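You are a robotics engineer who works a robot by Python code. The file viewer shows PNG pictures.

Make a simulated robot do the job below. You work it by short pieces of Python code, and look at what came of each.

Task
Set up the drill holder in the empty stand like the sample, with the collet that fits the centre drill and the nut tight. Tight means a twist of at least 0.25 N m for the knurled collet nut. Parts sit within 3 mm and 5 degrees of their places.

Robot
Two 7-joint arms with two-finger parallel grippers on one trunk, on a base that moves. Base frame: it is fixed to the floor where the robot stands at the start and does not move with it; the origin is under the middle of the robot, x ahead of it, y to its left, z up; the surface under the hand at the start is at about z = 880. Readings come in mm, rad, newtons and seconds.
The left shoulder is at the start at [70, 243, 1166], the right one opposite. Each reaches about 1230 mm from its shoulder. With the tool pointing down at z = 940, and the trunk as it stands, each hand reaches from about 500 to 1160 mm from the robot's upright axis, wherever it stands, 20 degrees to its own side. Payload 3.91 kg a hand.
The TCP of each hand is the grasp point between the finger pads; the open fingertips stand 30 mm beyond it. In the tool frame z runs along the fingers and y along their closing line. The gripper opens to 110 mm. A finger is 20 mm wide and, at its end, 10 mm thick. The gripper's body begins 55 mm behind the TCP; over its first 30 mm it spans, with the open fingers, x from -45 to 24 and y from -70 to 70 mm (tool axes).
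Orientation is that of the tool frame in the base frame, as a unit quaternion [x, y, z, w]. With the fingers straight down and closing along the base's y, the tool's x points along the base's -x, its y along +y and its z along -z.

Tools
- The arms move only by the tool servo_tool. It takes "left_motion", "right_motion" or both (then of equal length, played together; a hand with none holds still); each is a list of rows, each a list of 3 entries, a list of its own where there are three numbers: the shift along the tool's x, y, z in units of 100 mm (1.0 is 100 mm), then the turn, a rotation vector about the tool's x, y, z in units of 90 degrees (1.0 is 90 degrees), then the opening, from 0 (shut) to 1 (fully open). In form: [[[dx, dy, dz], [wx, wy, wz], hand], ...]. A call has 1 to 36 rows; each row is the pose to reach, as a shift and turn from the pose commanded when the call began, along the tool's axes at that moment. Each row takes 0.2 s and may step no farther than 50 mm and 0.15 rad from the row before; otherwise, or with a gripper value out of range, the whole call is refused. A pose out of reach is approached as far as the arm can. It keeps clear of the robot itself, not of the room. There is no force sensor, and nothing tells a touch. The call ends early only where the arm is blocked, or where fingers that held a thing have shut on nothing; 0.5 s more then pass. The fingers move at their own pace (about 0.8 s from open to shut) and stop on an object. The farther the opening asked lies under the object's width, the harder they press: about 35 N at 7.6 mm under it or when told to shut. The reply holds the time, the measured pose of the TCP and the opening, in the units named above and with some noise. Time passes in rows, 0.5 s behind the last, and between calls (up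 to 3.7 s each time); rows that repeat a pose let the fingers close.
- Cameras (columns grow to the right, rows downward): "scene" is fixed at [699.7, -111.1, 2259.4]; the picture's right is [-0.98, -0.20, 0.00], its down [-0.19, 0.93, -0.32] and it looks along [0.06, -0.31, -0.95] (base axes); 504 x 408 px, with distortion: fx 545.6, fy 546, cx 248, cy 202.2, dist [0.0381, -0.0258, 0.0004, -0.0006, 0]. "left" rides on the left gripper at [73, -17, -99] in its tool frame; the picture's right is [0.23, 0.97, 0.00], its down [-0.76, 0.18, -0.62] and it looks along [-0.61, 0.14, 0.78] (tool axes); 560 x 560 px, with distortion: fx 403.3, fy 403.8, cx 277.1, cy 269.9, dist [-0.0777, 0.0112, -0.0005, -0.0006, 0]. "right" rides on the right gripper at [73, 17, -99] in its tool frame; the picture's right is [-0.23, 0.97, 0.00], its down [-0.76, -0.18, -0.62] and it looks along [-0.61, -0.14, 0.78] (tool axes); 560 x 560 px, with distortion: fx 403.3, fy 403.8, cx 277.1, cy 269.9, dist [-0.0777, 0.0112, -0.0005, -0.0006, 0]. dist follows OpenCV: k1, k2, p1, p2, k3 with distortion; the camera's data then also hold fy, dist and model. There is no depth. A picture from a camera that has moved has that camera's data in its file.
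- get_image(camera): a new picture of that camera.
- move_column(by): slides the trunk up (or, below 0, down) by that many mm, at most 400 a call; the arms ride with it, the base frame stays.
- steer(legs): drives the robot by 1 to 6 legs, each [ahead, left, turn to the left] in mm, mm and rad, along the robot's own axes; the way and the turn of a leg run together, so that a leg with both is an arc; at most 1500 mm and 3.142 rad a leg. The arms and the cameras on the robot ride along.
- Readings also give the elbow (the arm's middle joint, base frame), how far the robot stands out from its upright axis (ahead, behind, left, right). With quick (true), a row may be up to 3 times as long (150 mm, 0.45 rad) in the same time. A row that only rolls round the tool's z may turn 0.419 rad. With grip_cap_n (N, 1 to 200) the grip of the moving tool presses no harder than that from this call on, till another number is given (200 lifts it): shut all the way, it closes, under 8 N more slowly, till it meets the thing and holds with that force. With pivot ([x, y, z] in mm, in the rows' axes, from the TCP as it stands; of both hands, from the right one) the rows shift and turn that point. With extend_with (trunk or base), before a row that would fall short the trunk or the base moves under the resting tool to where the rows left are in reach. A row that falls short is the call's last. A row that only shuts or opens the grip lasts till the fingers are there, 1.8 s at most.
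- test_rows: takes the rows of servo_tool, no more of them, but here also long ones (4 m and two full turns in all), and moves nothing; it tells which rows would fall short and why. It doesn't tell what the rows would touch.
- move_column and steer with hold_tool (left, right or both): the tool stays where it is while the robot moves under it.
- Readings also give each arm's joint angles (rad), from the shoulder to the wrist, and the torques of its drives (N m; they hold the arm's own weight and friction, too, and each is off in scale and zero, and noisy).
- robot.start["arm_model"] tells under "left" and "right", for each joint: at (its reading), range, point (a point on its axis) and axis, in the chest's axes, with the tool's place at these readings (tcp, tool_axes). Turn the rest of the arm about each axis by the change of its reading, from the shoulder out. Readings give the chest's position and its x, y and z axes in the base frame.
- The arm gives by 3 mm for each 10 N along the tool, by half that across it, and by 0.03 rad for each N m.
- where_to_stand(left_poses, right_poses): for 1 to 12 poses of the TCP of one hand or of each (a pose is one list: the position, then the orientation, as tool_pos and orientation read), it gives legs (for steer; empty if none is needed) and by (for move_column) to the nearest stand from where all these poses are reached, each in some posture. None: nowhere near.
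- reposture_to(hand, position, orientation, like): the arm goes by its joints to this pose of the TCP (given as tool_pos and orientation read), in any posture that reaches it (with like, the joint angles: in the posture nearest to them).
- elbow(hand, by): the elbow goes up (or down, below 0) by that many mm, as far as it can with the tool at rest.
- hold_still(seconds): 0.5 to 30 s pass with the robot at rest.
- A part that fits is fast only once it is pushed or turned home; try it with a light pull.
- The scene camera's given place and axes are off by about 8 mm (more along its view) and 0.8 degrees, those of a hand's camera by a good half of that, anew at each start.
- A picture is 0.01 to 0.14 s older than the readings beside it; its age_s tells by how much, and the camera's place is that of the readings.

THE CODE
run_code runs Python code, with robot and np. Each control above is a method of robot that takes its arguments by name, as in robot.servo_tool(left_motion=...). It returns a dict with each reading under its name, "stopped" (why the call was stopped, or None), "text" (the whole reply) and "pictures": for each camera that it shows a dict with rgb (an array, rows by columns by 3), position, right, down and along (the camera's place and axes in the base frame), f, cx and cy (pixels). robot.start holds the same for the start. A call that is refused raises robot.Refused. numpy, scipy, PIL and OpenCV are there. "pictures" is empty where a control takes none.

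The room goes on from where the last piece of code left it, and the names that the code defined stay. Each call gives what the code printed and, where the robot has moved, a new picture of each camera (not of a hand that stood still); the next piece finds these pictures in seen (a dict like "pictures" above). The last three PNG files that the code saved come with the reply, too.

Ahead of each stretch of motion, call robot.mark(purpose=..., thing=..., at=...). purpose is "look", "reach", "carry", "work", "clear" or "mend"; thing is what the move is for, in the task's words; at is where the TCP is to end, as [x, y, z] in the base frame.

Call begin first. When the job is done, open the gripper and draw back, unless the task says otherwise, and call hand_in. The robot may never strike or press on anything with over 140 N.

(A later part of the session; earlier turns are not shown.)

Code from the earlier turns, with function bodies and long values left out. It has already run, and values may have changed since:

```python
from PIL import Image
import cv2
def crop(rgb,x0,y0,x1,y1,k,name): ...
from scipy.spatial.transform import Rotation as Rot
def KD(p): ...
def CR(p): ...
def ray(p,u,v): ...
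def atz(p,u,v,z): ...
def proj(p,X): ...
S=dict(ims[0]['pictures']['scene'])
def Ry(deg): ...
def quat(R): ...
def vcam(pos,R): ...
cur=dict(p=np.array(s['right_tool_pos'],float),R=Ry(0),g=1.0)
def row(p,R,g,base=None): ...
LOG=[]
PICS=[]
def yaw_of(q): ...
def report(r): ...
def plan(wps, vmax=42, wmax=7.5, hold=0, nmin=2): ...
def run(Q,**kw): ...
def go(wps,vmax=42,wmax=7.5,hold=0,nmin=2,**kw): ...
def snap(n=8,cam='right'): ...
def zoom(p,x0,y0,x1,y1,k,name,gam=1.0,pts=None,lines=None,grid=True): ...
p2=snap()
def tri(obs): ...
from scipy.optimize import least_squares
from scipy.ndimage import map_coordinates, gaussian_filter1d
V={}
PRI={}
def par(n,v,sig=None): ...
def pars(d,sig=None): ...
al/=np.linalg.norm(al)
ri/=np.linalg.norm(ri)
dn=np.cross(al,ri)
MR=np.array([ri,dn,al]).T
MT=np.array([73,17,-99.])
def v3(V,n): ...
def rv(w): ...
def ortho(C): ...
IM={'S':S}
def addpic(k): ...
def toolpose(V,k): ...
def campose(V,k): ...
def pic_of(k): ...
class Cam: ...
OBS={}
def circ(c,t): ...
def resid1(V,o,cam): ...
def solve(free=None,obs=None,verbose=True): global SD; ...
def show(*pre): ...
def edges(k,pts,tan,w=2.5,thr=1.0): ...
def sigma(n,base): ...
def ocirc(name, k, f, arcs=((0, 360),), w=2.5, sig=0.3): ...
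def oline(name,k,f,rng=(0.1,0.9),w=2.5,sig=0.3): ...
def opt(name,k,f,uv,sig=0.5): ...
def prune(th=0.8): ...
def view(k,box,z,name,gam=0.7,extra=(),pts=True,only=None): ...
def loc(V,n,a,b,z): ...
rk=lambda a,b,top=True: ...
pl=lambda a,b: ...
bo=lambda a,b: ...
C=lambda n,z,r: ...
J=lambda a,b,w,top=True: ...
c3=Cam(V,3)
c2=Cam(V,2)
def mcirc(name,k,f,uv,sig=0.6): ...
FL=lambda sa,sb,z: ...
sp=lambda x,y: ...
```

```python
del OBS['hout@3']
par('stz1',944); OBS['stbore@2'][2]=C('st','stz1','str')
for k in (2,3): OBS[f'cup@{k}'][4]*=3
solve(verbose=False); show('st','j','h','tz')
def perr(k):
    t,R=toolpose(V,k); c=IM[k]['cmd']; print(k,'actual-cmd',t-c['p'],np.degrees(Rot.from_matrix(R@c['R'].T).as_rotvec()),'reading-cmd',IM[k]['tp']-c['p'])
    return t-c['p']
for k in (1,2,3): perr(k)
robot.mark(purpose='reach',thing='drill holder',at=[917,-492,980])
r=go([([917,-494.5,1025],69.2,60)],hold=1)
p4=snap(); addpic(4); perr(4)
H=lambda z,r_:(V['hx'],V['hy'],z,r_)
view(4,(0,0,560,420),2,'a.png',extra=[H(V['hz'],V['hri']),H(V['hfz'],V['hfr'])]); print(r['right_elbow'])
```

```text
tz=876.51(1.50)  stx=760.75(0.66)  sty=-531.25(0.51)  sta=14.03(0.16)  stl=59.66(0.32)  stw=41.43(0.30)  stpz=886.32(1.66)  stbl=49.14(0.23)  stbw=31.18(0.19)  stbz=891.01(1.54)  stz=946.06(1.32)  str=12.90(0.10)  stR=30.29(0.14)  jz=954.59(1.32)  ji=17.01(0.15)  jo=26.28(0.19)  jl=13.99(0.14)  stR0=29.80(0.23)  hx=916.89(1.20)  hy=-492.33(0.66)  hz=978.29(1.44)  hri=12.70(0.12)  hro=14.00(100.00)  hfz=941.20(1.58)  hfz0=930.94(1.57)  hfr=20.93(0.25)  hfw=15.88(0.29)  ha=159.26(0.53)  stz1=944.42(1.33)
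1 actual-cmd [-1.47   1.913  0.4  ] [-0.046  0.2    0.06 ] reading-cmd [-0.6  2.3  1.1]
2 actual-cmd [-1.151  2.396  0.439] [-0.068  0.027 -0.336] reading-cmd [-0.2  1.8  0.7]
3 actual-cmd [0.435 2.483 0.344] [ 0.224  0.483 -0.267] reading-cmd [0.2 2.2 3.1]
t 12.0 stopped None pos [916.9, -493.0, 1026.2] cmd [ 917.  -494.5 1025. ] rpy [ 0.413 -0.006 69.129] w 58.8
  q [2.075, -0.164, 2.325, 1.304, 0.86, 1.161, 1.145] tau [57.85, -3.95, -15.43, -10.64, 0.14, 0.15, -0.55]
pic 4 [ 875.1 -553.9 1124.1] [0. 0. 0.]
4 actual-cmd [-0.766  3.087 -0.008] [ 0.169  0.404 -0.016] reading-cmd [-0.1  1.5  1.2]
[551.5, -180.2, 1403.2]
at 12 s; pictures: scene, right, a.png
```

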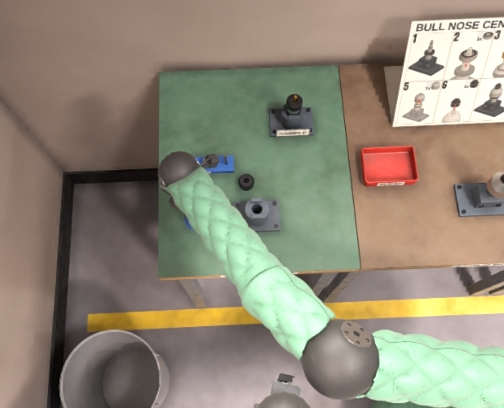

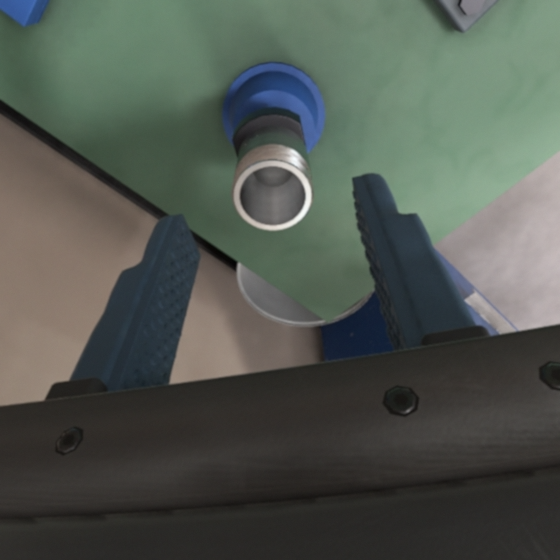

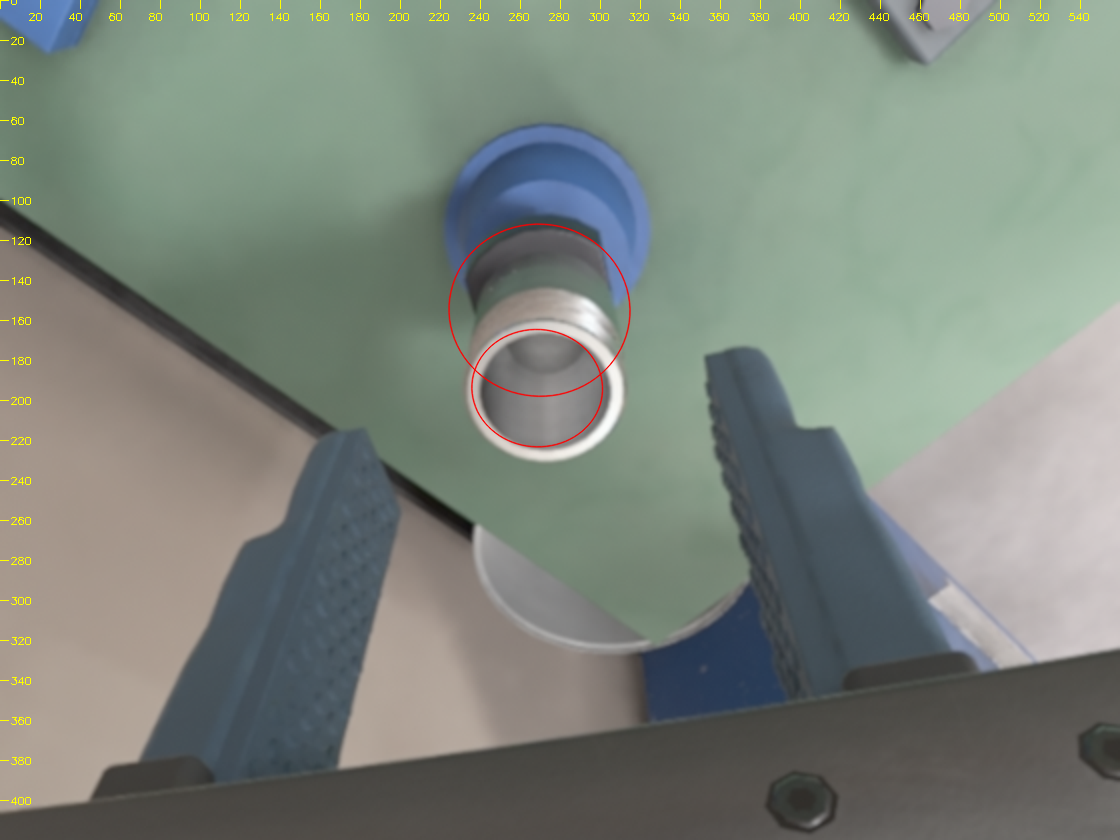

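```python
zoom(p4,215,55,335,240,6,'a.png',0.6)
a=zoom(p4,0,0,70,50,7,None,0.7); b=zoom(p4,430,0,500,50,7,None,0.7)
c=zoom(p4,150,205,220,275,7,None,0.6); d=zoom(p4,335,165,405,235,7,None,0.6)
Image.fromarray(np.vstack([np.hstack([a,b]),np.hstack([c,d])])).save('b.png')
c4=Cam(V,4); print(c4.proj(rk(1,1)(V)),c4.proj(rk(1,1,0)(V)),c4.proj(pl(1,1)(V)))
```

```text
[[20.346 24.637]] [[34.3   20.933]] [[460.173  30.566]]
at 12 s; pictures: a.png, b.png
```

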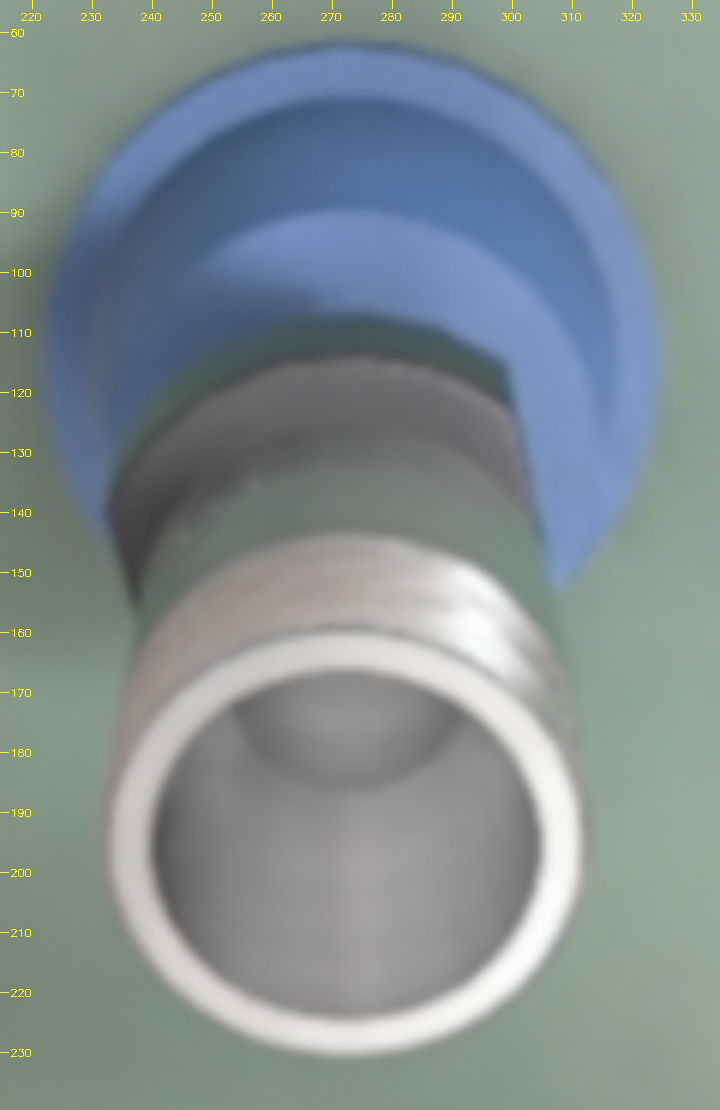

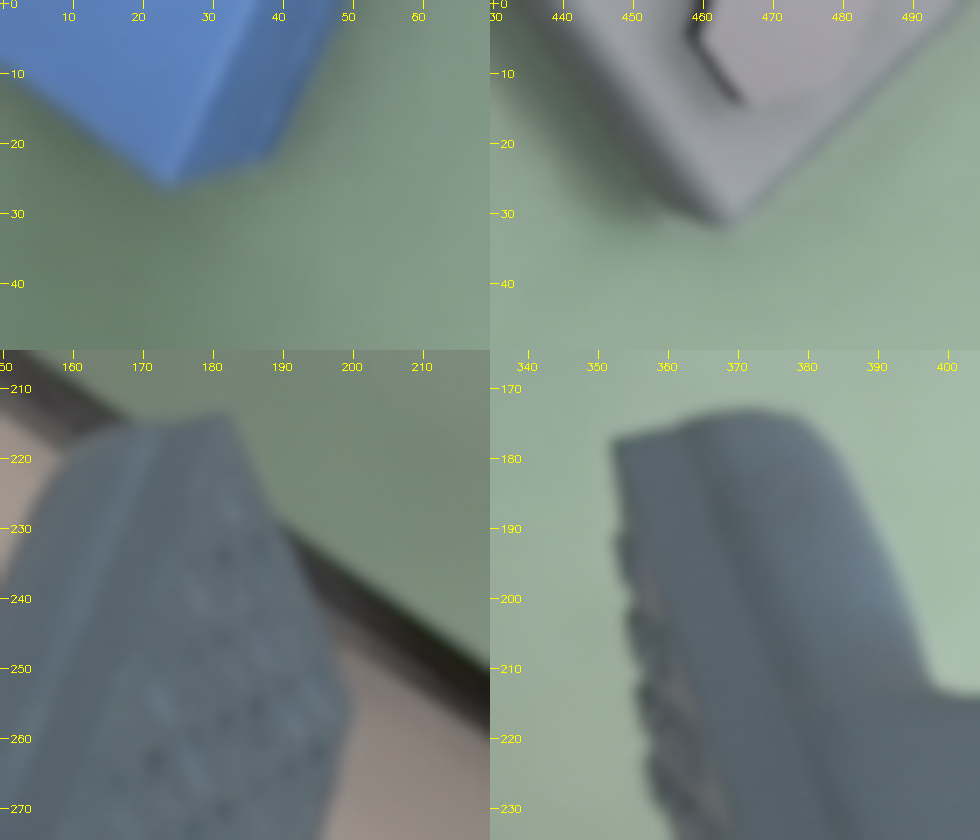

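```python
opt('rkC',4,rk(1,1),(23.3,26.8),0.6);opt('rkCb',4,rk(1,1,0),(38.3,22.3),0.6);opt('plFL',4,pl(1,1),(463.8,31.8),0.8)
mcirc('hin',4,C('h','hz','hri'),[(239.8,195),(305,196),(272,166),(273,224.5)])
opt('hf1',4,FL(1,1,'hfz0'),(299.3,115),0.7);opt('hf3',4,FL(1,1,'hfz'),(300.3,123),0.7);opt('hf5',4,FL(-1,1,'hfz'),(232,138.5),0.8)
par('fy4',29.4,0.3)
for n,sx,sy,uv in [('fLn',1,-1,(182.3,213.3)),('fLf',-1,-1,(200,256)),('fRn',1,1,(351.8,177.3))]:
    opt(n,'T4',lambda V,sx=sx,sy=sy:[sx*V['fw'],sy*V['fy4'],V['fz']],uv,0.5)
solve(verbose=False)
V['hro']=15.4
ocirc('hin',4,C('h','hz','hri'),w=2);ocirc('hout',4,C('h','hz','hro'),[(100,260)],w=2);ocirc('hout',3,C('h','hz','hro'),[(130,230)],w=1.5)
ocirc('cuptop',4,C('cp','cpz','cpr2'),[(-30,70)],w=2.5)
pars(dict(hbz=950,hbr=10))
mcirc('hbot',4,C('h','hbz','hbr'),[(253.5,173),(260,182),(272,186.3),(285,182),(291.5,173)])
solve(verbose=False); prune(); solve(verbose=False); show('m','f','tz','st','j','nt','h','cp','p4')
for k in (1,2,3,4): perr(k)
t,R=toolpose(V,4); print('holder rel',v3(V,'h')-t,R.T@(v3(V,'h')-t))
view(4,(215,55,335,240),6,'a.png',0.6)
```

```text
mtx=-1.19(0.44)  mrx=0.17(0.10)  mty=2.60(0.32)  mry=0.33(0.13)  mtz=4.90(1.05)  mrz=0.11(0.09)  fs=1.00(0.00)  fw=9.57(0.08)  fz=29.27(0.92)  fy=55.05(0.18)  tz=876.67(1.34)  stx=760.40(0.49)  sty=-530.96(0.42)  sta=14.08(0.15)  stl=59.47(0.27)  stw=41.35(0.27)  stpz=887.04(1.45)  stbl=49.04(0.20)  stbw=31.14(0.18)  stbz=891.40(1.40)  stz=946.52(1.21)  str=12.87(0.10)  stR=30.24(0.12)  jz=955.02(1.21)  ji=16.97(0.15)  jo=26.22(0.18)  jl=13.96(0.14)  ntx=806.26(0.60)  nty=-618.11(0.49)  ntz=900.19(1.28)  nth=7.22(0.07)  ntr=17.12(0.10)  ntR=20.97(0.18)  ntz2=894.46(1.30)  stR0=29.80(0.22)  hx=916.13(0.71)  hy=-491.97(0.52)  hz=978.78(1.20)  hri=12.71(0.08)  hro=15.15(0.12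)  hfz=941.68(1.30)  hfz0=931.33(1.31)  hfr=20.79(0.16)  hfw=15.73(0.16)  ha=159.14(0.41)  cpx=916.41(0.75)  cpy=-491.74(0.55)  cpr=29.45(0.52)  cpz=906.28(1.42)  cpr2=22.26(0.18)  cpr3=13.80(0.21)  stz1=944.87(1.21)  p4tx=0.34(0.56)  p4rx=-0.05(0.11)  p4ty=-0.76(0.49)  p4ry=-0.04(0.11)  p4tz=-0.29(0.54)  p4rz=-0.01(0.10)  fy4=29.93(0.14)  hbz=952.18(1.59)  hbr=8.73(0.33)
1 actual-cmd [-1.411  2.105  0.467] [-0.019  0.192  0.073] reading-cmd [-0.6  2.3  1.1]
2 actual-cmd [-1.242  2.626  0.544] [-0.055  0.009 -0.32 ] reading-cmd [-0.2  1.8  0.7]
3 actual-cmd [0.134 2.827 0.466] [ 0.219  0.482 -0.221] reading-cmd [0.2 2.2 3.1]
4 actual-cmd [-0.428  2.326 -0.299] [ 0.116  0.363 -0.028] reading-cmd [-0.1  1.5  1.2]
holder rel [ -0.446   0.201 -45.918] [-0.045  0.183 45.92 ]
at 12 s; pictures: a.png
```

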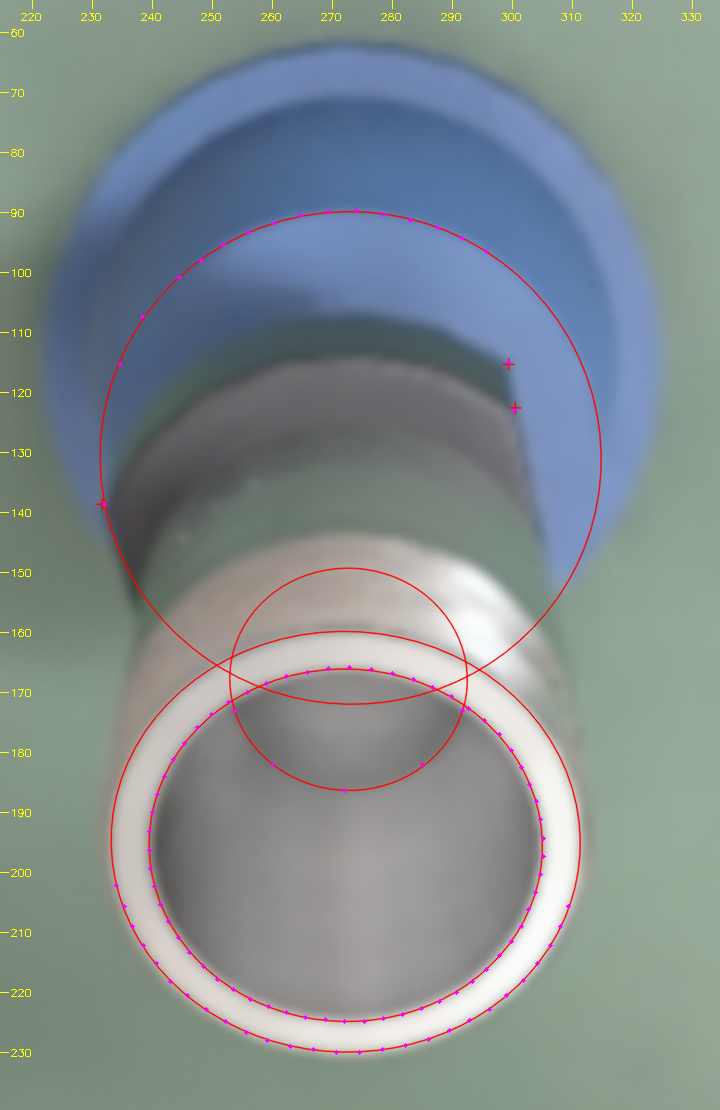

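```python
robot.mark(purpose='reach',thing='drill holder',at=[916,-492,977])
Q=plan([([916.6,-494.3,977],69.2,48)],vmax=25)
q=Q[-1].copy(); q[4]=0
r=run(np.vstack([Q,q,q]))
p5=snap(); addpic(5); perr(5)
view(5,(150,60,410,380),3,'a.png',extra=[H(V['hz'],V['hri']),H(V['hfz'],V['hfr'])])
```

```text
t 13.9 stopped None pos [915.9, -492.9, 978.1] cmd [ 916.6 -494.3  977. ] rpy [ 0.13   0.189 69.224] w 31.8
  q [2.046, -0.145, 2.375, 1.314, 0.848, 1.084, 1.148] tau [57.72, -3.19, -14.29, -10.87, 0.09, 0.08, -0.52]
pic 5 [ 874.2 -554.2 1076.9] [0. 0. 0.]
5 actual-cmd [-0.979  1.886  0.472] [-0.216  0.267 -0.063] reading-cmd [-0.7  1.4  1.1]
at 14 s; pictures: scene, right, a.png
```

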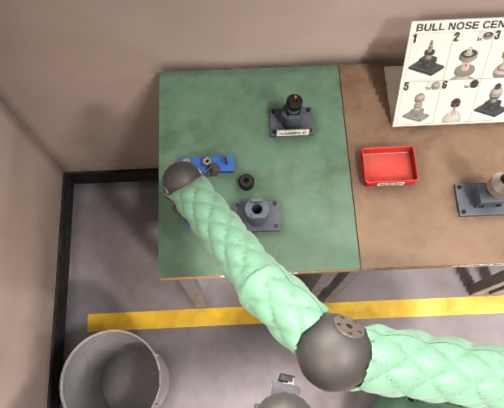

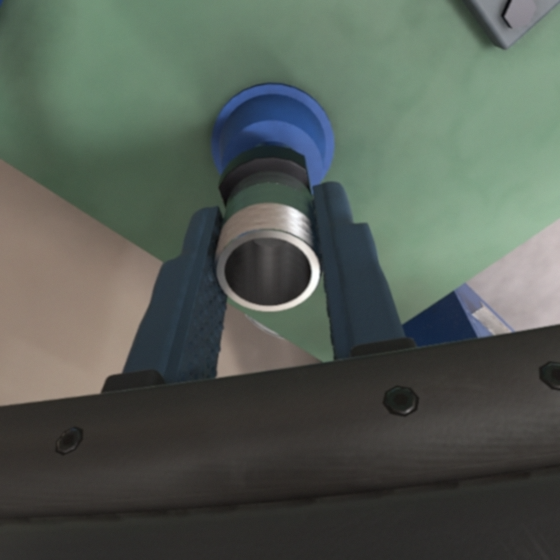

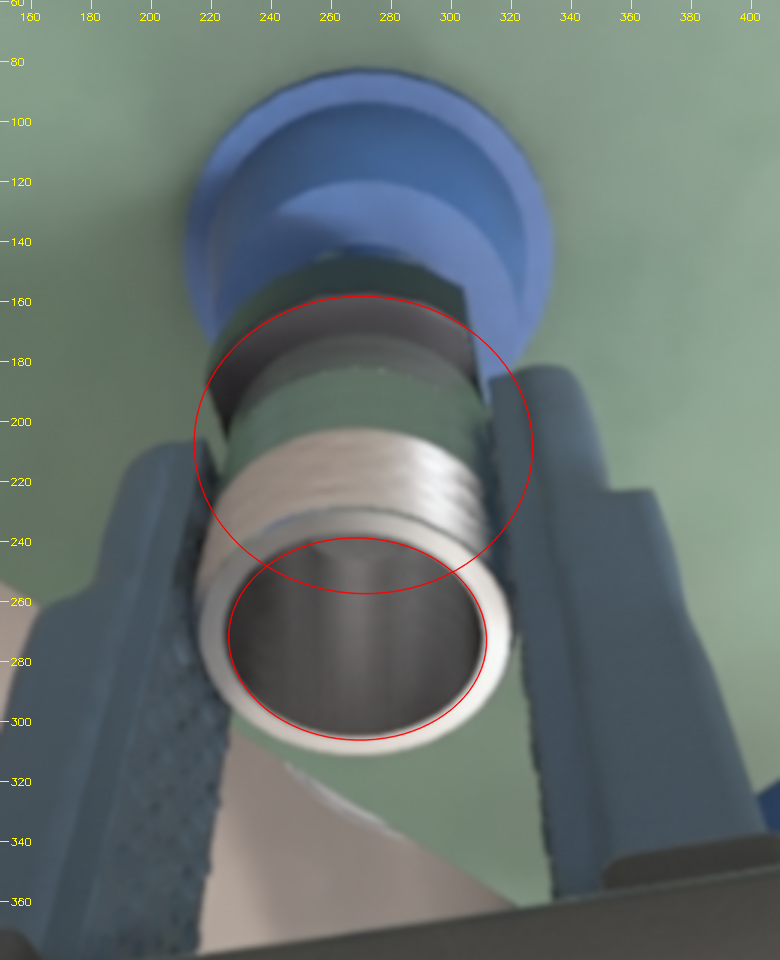

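```python
robot.mark(purpose='carry',thing='drill holder',at=[760,-531,992])
r=go([([916.6,-494.3,1000],69.2,0),([916.6,-494.3,1025],69.2,0),([870,-506,1070],52,0),([761.4,-533.3,1064],14.1,0)],vmax=30,hold=1)
p6=snap(); addpic(6); perr(6)
ST=lambda z,r_:(V['stx'],V['sty'],z,r_)
view(6,(170,20,380,320),4,'a.png',extra=[ST(V['stz1'],V['str']),ST(V['stz'],V['stR'])])
```

```text
t 16.1 stopped stopped in row 9 (right hand): the held thing left the tool; the commanded pose is now the measured one pos [809.0, -519.3, 1070.6] cmd [ 761.4 -533.3 1064. ] rpy [ 0.281  0.161 30.601] w 0.0
  q [2.192, -0.227, 2.251, 1.581, 0.909, 1.141, 1.616] tau [51.86, -3.66, -17.21, -9.9, -0.07, 0.27, -0.54]
time: 16.1
left_tool_pos: [637.1, -75.3, 1234.8]
left_orientation: [-0.001, 1.0, 0.001, -0.001]
left_gripper_width: 110.0
left_joint angles: [1.758, 0.356, -1.262, 1.838, -1.3, 1.878, -1.592]
left_joint torques: [47.24, -1.36, 16.26, -1.73, 0.16, -0.53, 0.24]
left_elbow: [577.9, 396.4, 1272.3]
right_tool_pos: [809.0, -519.3, 1070.6]
right_orientation: [-0.264, 0.965, 0.002, -0.002]
right_gripper_width: 0.0
right_joint angles: [2.192, -0.227, 2.251, 1.581, 0.909, 1.141, 1.616]
right_joint torques: [51.86, -3.66, -17.21, -9.9, -0.07, 0.27, -0.54]
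right_elbow: [515.2, -148.6, 1458.7]
right joints allow a turn about the tool's z of: [0.0, -4.887]
trunk travel left (down, up): [-610.0, 330.0]
robot x, y, heading: [2.9, 3.7, -0.001]
stands out: [875.0, 270.0, 479.0, 587.0]
chest position: [12.6, -0.8, 1164.2]
chest axes: [[0.9999, 0.0, -0.0112], [0.0, 1.0, 0.0005], [0.0112, -0.0005, 0.9999]]
stopped in row 9 (right hand): the held thing left the tool; the commanded pose is now the measured one
pic 6 [ 739.188 -542.263 1169.15 ] [0.751 0.628 0.122]
6 actual-cmd [48.729 13.703  5.789] [ 0.189  0.313 16.413] reading-cmd [47.6 14.   6.6]
at 17 s; pictures: scene, right, a.png
```

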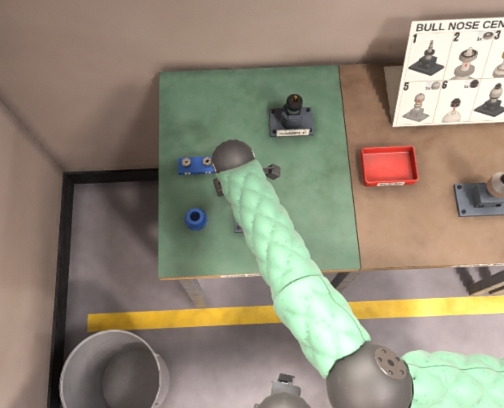

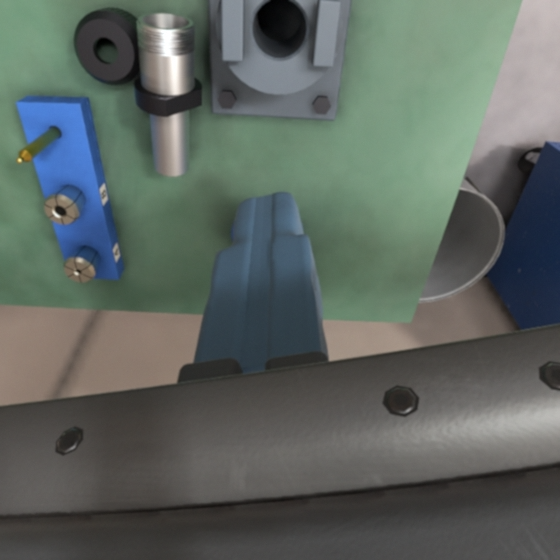

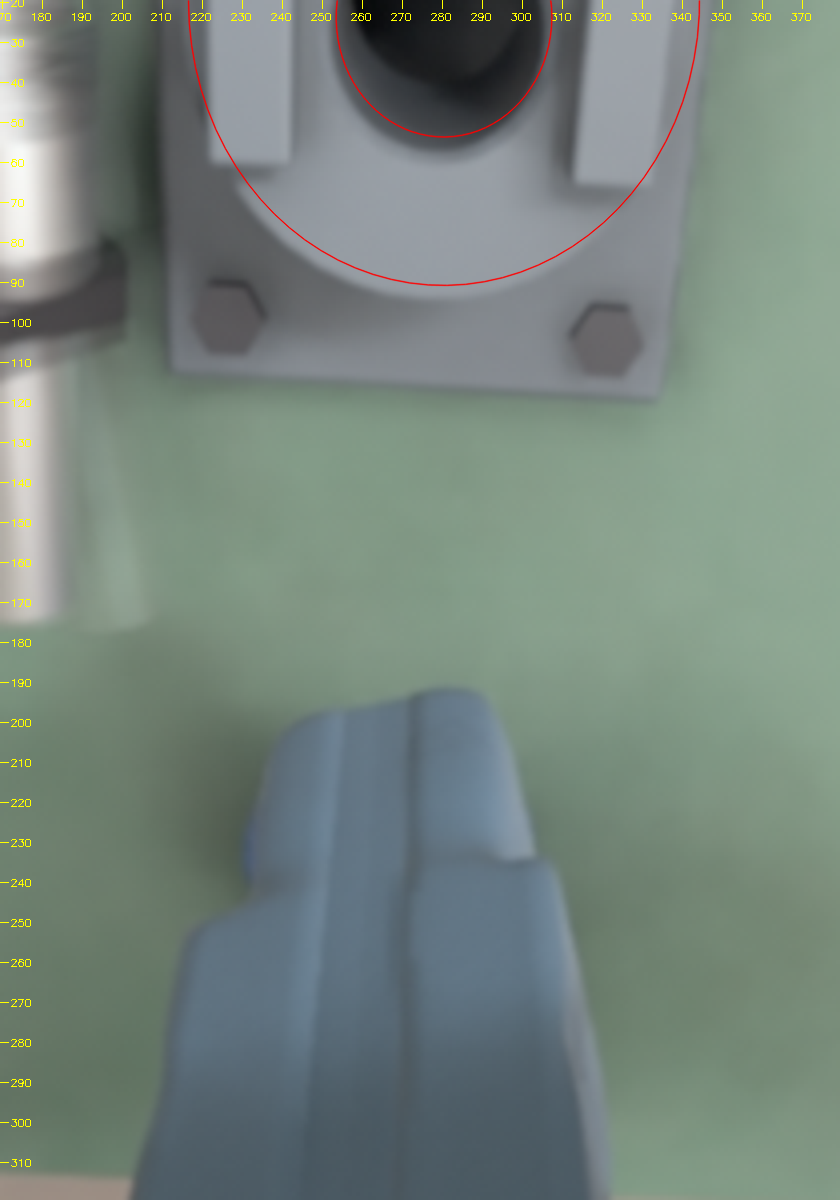

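```python
sv=dict(cur); cur.update(LOG[-2][0]); 
print(plan([([916.6,-494.3,1000],69.2,0),([916.6,-494.3,1025],69.2,0),([870,-506,1070],52,0),([761.4,-533.3,1064],14.1,0)],vmax=30,hold=1))
cur.update(sv)
p7=snap(); addpic(7); print(p7['pt'],yaw_of(Rot.from_matrix(p7['Rt']).as_quat()))
S2=snap(8,'scene')
zoom(p7,60,0,230,190,6,'a.png',0.7)
zoom(p7,0,85,150,295,5,'b.png',0.8)
a=zoom(S,170,140,290,240,5,None);b=zoom(S2,170,140,290,240,5,None); Image.fromarray(np.hstack([a,b])).save('c.png')
```

```text
[[ 916.6   -494.3    988.84    69.2      0.   ]
 [ 916.6   -494.3   1012.52    69.2      0.   ]
 [ 910.979 -495.711 1040.861   67.103    0.   ]
 [ 891.786 -500.529 1060.669   59.98     0.   ]
 [ 871.605 -505.597 1069.917   52.58     0.   ]
 [ 850.978 -510.779 1069.965   45.18     0.   ]
 [ 830.111 -516.023 1069.683   37.78     0.   ]
 [ 808.977 -521.335 1068.886   30.38     0.   ]
 [ 787.547 -526.723 1067.306   22.98     0.   ]
 [ 770.171 -531.094 1065.299   17.06     0.   ]
 [ 761.4   -533.3   1064.      14.1      0.   ]
 [ 761.4   -533.3   1064.      14.1      0.   ]]
pic 7 [ 739.  -541.9 1169.1] [0. 0. 0.]
[ 809.866 -519.181 1069.697] [ 0.32   0.244 30.544]
at 17 s; pictures: a.png, b.png, c.png
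```

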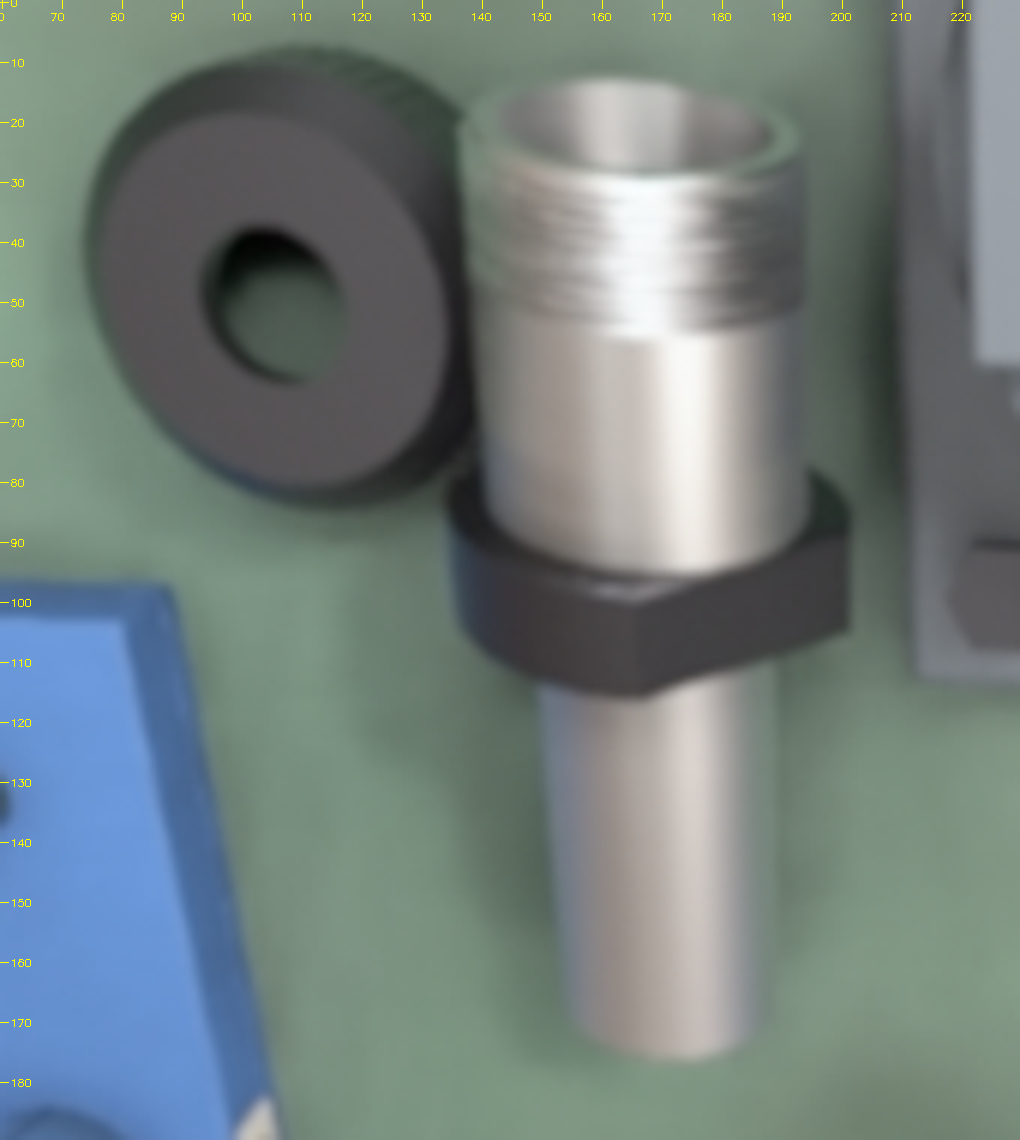

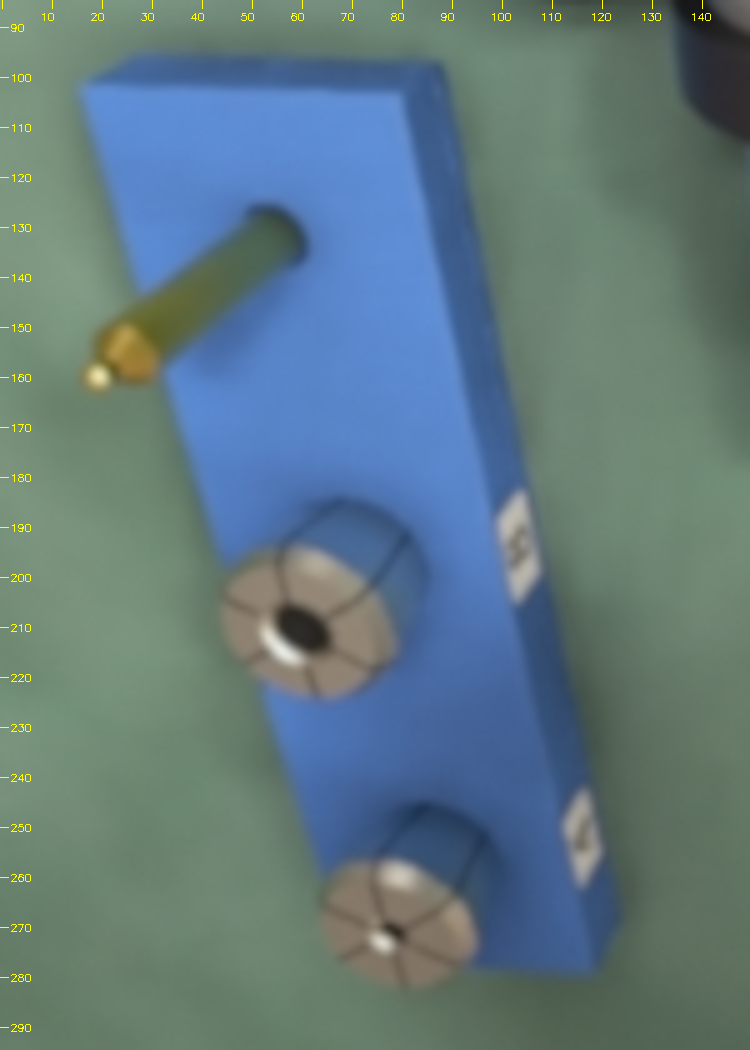

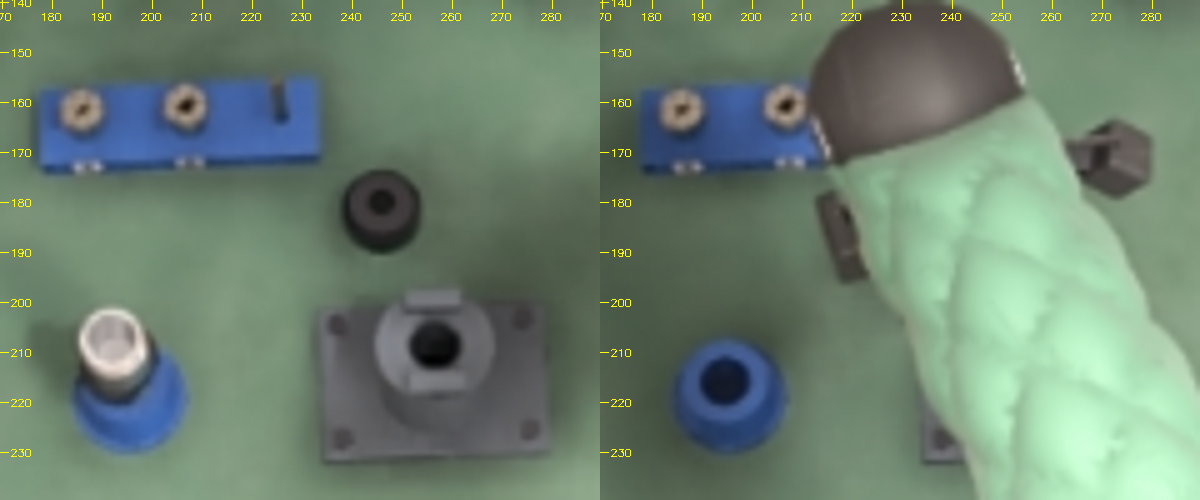

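```python
zoom(p7,200,0,360,130,6,'c.png',0.7)
opt('rkA',7,rk(-1,1),(80,102.7));opt('rkB',7,rk(-1,-1),(15,101.2));opt('rkAb',7,rk(-1,1,0),(88.2,96.7));opt('rkC',7,rk(1,1),(119.2,279.3),0.7)
opt('tip',7,lambda V:v3(V,'dt'),(19.2,159.7))
opt('boBL',7,bo(1,-1),(226.6,99.5));opt('boFL',7,bo(1,1),(321.5,105.2))
solve(verbose=False)
ocirc('sttop',7,C('st','stz','stR'),[(130,225)],w=3)
# collets
pars(dict(c6x=920,c6y=-646.5,c6z=915,c6r=3.5,c6R=10.5,c3x=973,c3y=-633,c3r=2))
mcirc('c6top',7,C('c6','c6z','c6R'),[(44,207),(56,193.3),(79.3,211),(65,224.3)]);mcirc('c6top',2,C('c6','c6z','c6R'),[(195.5,355),(222.8,355),(209,344.7),(210,365.3)])
mcirc('c3top',7,C('c3','c6z','c6R'),[(64,268),(78,256.3),(95.5,271),(82,282.5)]);mcirc('c3top',3,C('c3','c6z','c6R'),[(152.3,298),(167,285),(184,299),(169,311.3)])
mcirc('c6in',7,C('c6','c6z','c6r'),[(51.7,211),(57,205),(66,212.5),(60,217.8)]);mcirc('c3in',7,C('c3','c6z','c3r'),[(73.5,272),(76.5,269),(80.7,272),(77,275)])
# nut anew
pars(dict(n2x=V['ntx'],n2y=V['nty']-3))
mcirc('n2hole',7,C('n2','ntz','nth'),[(92.7,48),(103,37),(118,53),(108,64)])
solve(verbose=False)
ocirc('n2top',7,C('n2','ntz','ntr'),[(-110,130)],w=2.5)
solve(verbose=False); show('m','tz','st','nt','n2','c6','c3','p7','dt')
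c7=Cam(V,7)
def stl(X):
    X=np.atleast_2d(X); t=np.radians(V['sta']); d=X[:,:2]-[V['stx'],V['sty']]; return np.c_[d@[np.cos(t),np.sin(t)],d@[-np.sin(t),np.cos(t)],X[:,2]]
X=np.vstack([c7.atz([(165,20)],902),c7.atz([(171,167)],890)]); print(X,stl(X),stl([V['n2x'],V['n2y'],900]))
view(7,(0,0,360,300),3,'a.png',extra=[(V['n2x'],V['n2y'],V['tz'],V['ntR']),(V['n2x'],V['n2y'],V['ntz2'],V['ntR'])])
```

```text
mtx=-1.27(0.43)  mrx=0.16(0.09)  mty=2.57(0.30)  mry=0.37(0.12)  mtz=4.85(1.04)  mrz=0.12(0.09)  tz=876.81(1.33)  dtx=869.59(0.91)  dty=-658.05(0.80)  dtz=941.93(1.55)  stx=760.61(0.45)  sty=-530.94(0.38)  sta=14.07(0.14)  stl=59.47(0.27)  stw=41.36(0.27)  stpz=887.14(1.43)  stbl=49.10(0.19)  stbw=31.12(0.16)  stbz=891.65(1.35)  stz=946.66(1.20)  str=12.88(0.10)  stR=30.26(0.12)  ntx=806.45(0.57)  nty=-618.14(0.46)  ntz=900.29(1.27)  nth=7.26(0.07)  ntr=17.13(0.08)  ntR=21.00(0.18)  ntz2=894.59(1.29)  stR0=29.81(0.22)  stz1=944.99(1.21)  p7tx=-0.74(0.39)  p7rx=-0.00(0.10)  p7ty=-0.05(0.41)  p7ry=0.08(0.10)  p7tz=-0.50(0.48)  p7rz=0.05(0.08)  c6x=920.23(1.48)  c6y=-646.94(0.91)  c6z=911.11(2.02)  c6r=5.29(0.24)  c6R=12.97(0.17)  c3x=973.28(1.72)  c3y=-632.71(0.90)  c3r=3.73(0.37)  n2x=806.07(0.58)  n2y=-625.10(0.49)
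[[ 779.779 -592.617  902.   ]
 [ 874.154 -576.764  890.   ]] [[  3.603 -64.483 902.   ]
 [ 99.001 -72.048 890.   ]] [[  21.211 -102.384  900.   ]]
at 17 s; pictures: c.png, a.png
```

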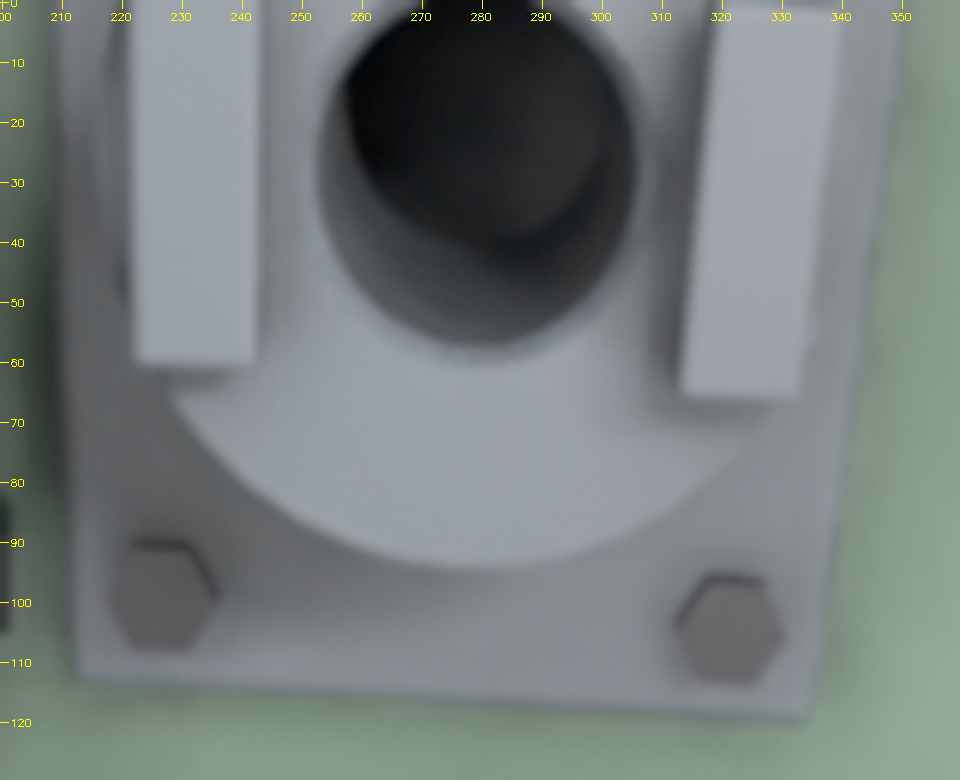

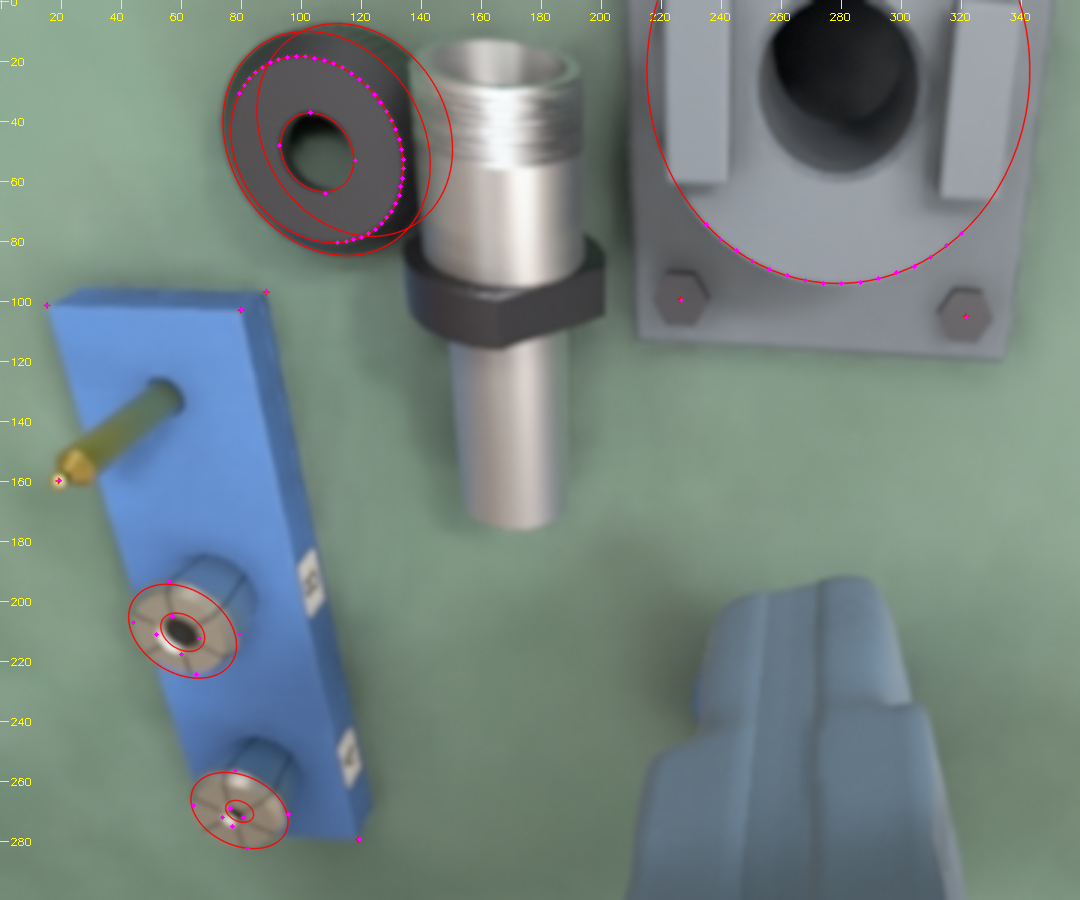

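```python
# object frames: key 'H<n>' = camera of picture n in the frame of an object whose pose is given in the tool frame of that picture
FR={}
def addframe(key,t,R,world=True):
    k=int(key[1:])
    if world:
        tt,Rt=toolpose(V,k); t=Rt.T@(np.array(t)-tt); R=Rt.T@R
    FR[key]=(np.array(t,float),R)
    for a in 'xyz': par(key+'t'+a,0,20); par(key+'r'+a,0,20)
def intool(V,key):
    t,R=FR[key]; return t+v3(V,key+'t'), R@rv(v3(V,key+'r'))
def inworld(V,key):
    t,R=intool(V,key); tt,Rt=toolpose(V,int(key[1:])); return tt+Rt@t,Rt@R
def campose(V,k):
    if k=='S': return S['position']+v3(V,'St'), rv(v3(V,'Sr'))@ortho(CR(S))
    mt=MT+v3(V,'mt'); mr=rv(v3(V,'mr'))@MR
    if k in FR:
        t,R=intool(V,k); return R.T@(mt-t),R.T@mr
    if isinstance(k,str): return mt,mr
    t,R=toolpose(V,k); return t+R@mt,R@mr
def fnames(key): return [key+b+a for b in 'tr' for a in 'xyz']
def onames(key): return [n for n in OBS if n.endswith('@'+str(key))]
a=X[0]-X[1]; a/=np.linalg.norm(a); n=np.array([-0.12,0.7,0.7]); n-=a*(a@n); n/=np.linalg.norm(n)
addframe('H7',X[0],np.array([n,np.cross(a,n),a]).T)
par('hsr',12.3,1);par('hL',97.5,5);par('hR',15.9,0.3)
HF=lambda sa,sb,z:(lambda V:[sa*V['hfw'],sb*np.sqrt(V['hfr']**2-V['hfw']**2),V[z]-V['hz']])
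cH=Cam(V,'H7'); print([(sa,sb,cH.proj(np.array(HF(sa,sb,'hfz')(V)))) for sa in(1,-1) for sb in (1,-1)])
def mcyl(name,k,f,uv,sig=0.6): OBS[f'{name}@{k}']=['cyl',k,f,np.array(uv,float),sig]
HIN=lambda V:(0,0,0,V['hri']); HBODY=lambda V:([0,0,0],[0,0,-37],V['hR']); HSH=lambda V:([0,0,-47],[0,0,-97],V['hsr'])
mcirc('in','H7',HIN,[(142.5,20),(164,12.7),(188.5,21),(168,27)])
mcyl('body','H7',HBODY,[(138.8,58),(140.5,80),(194.3,58),(194.7,78)])
mcyl('sh','H7',HSH,[(149.2,116),(151.5,142),(154.3,165),(189.7,115),(189,140),(188,162)])
mcirc('end','H7',lambda V:(0,0,-V['hL'],V['hsr']),[(172,176.3),(160,173.8),(183,173.8)])
sb=1 if cH.proj(np.array(HF(1,1,'hfz')(V)))[0,0]<180 else -1
opt('f1','H7',HF(1,sb,'hfz'),(166,99.7));opt('f2','H7',HF(1,sb,'hfz0'),(167,116.3));opt('f3','H7',HF(1,-sb,'hfz'),(201.7,88),0.8);opt('f4','H7',HF(1,-sb,'hfz0'),(201.7,104.7))
solve(fnames('H7')+['hsr','hL','hR'],onames('H7')); show('H7','hsr','hL','hR')
t,R=inworld(V,'H7'); print(t,R,stl(t),'flange centre',t-42*R[:,2],'end',t-V['hL']*R[:,2])
print('heading',np.degrees(np.arctan2(R[1,2],R[0,2])),'slope',np.degrees(np.arcsin(R[2,2])),'flat from vertical',np.degrees(np.arccos(R[2,0]/np.sqrt(1-R[2,2]**2))))
view('H7',(110,0,230,190),6,'a.png')
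cT=Cam(V,'T4')
def onx(uv,x):
    d=cT.rays(np.array(uv,float)); return cT.o+d*((x-cT.o[0])/d[:,:1])
print(onx([(351.8,177.3),(381,176),(398,213),(417,213.5),(432,245),(458,285),(476,325),(489,334)],9.6))
print('p5 tips',onx([(218.5,206),(312.7,186)],9.6))
zoom(p5,195,170,345,330,7,'b.png',0.5)
```

```text
[(1, 1, array([[200.11 ,  89.642]])), (1, -1, array([[162.735,  97.962]])), (-1, 1, array([[171.551,  72.952]])), (-1, -1, array([[134.85 ,  79.924]]))]
cost 5.674915365798194
{'in@H7': 0.14, 'body@H7': 0.22, 'sh@H7': 0.72, 'end@H7': 0.1, 'f1@H7': 0.12, 'f2@H7': 0.04, 'f3@H7': 0.56, 'f4@H7': 0.21}
H7tx=0.42(0.24)  H7rx=1.55(0.43)  H7ty=1.91(0.39)  H7ry=2.05(0.64)  H7tz=-5.85(1.34)  H7rz=4.46(0.62)  hsr=12.42(0.17)  hL=96.55(0.77)  hR=16.04(0.16)
[ 778.493 -591.201  907.867] [[-0.015 -0.228 -0.974]
 [ 0.775  0.612 -0.155]
 [ 0.631 -0.757  0.168]] [[  2.7   -62.798 907.867]] flange centre [ 819.381 -584.691  900.809] end [ 872.485 -576.237  891.643]
heading -170.95382184556408 slope 9.673736390235987 flat from vertical 50.18391307492702
[[  9.6    29.956  29.315]
 [  9.6    39.     26.11 ]
 [  9.6    38.962   2.552]
 [  9.6    43.652   0.53 ]
 [  9.6    43.297 -14.341]
 [  9.6    44.351 -29.593]
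 [  9.6    43.849 -41.257]
 [  9.6    45.282 -43.907]]
p5 tips [[  9.6   -16.329  28.633]
 [  9.6    16.732  28.821]]
at 17 s; pictures: a.png, b.png
```

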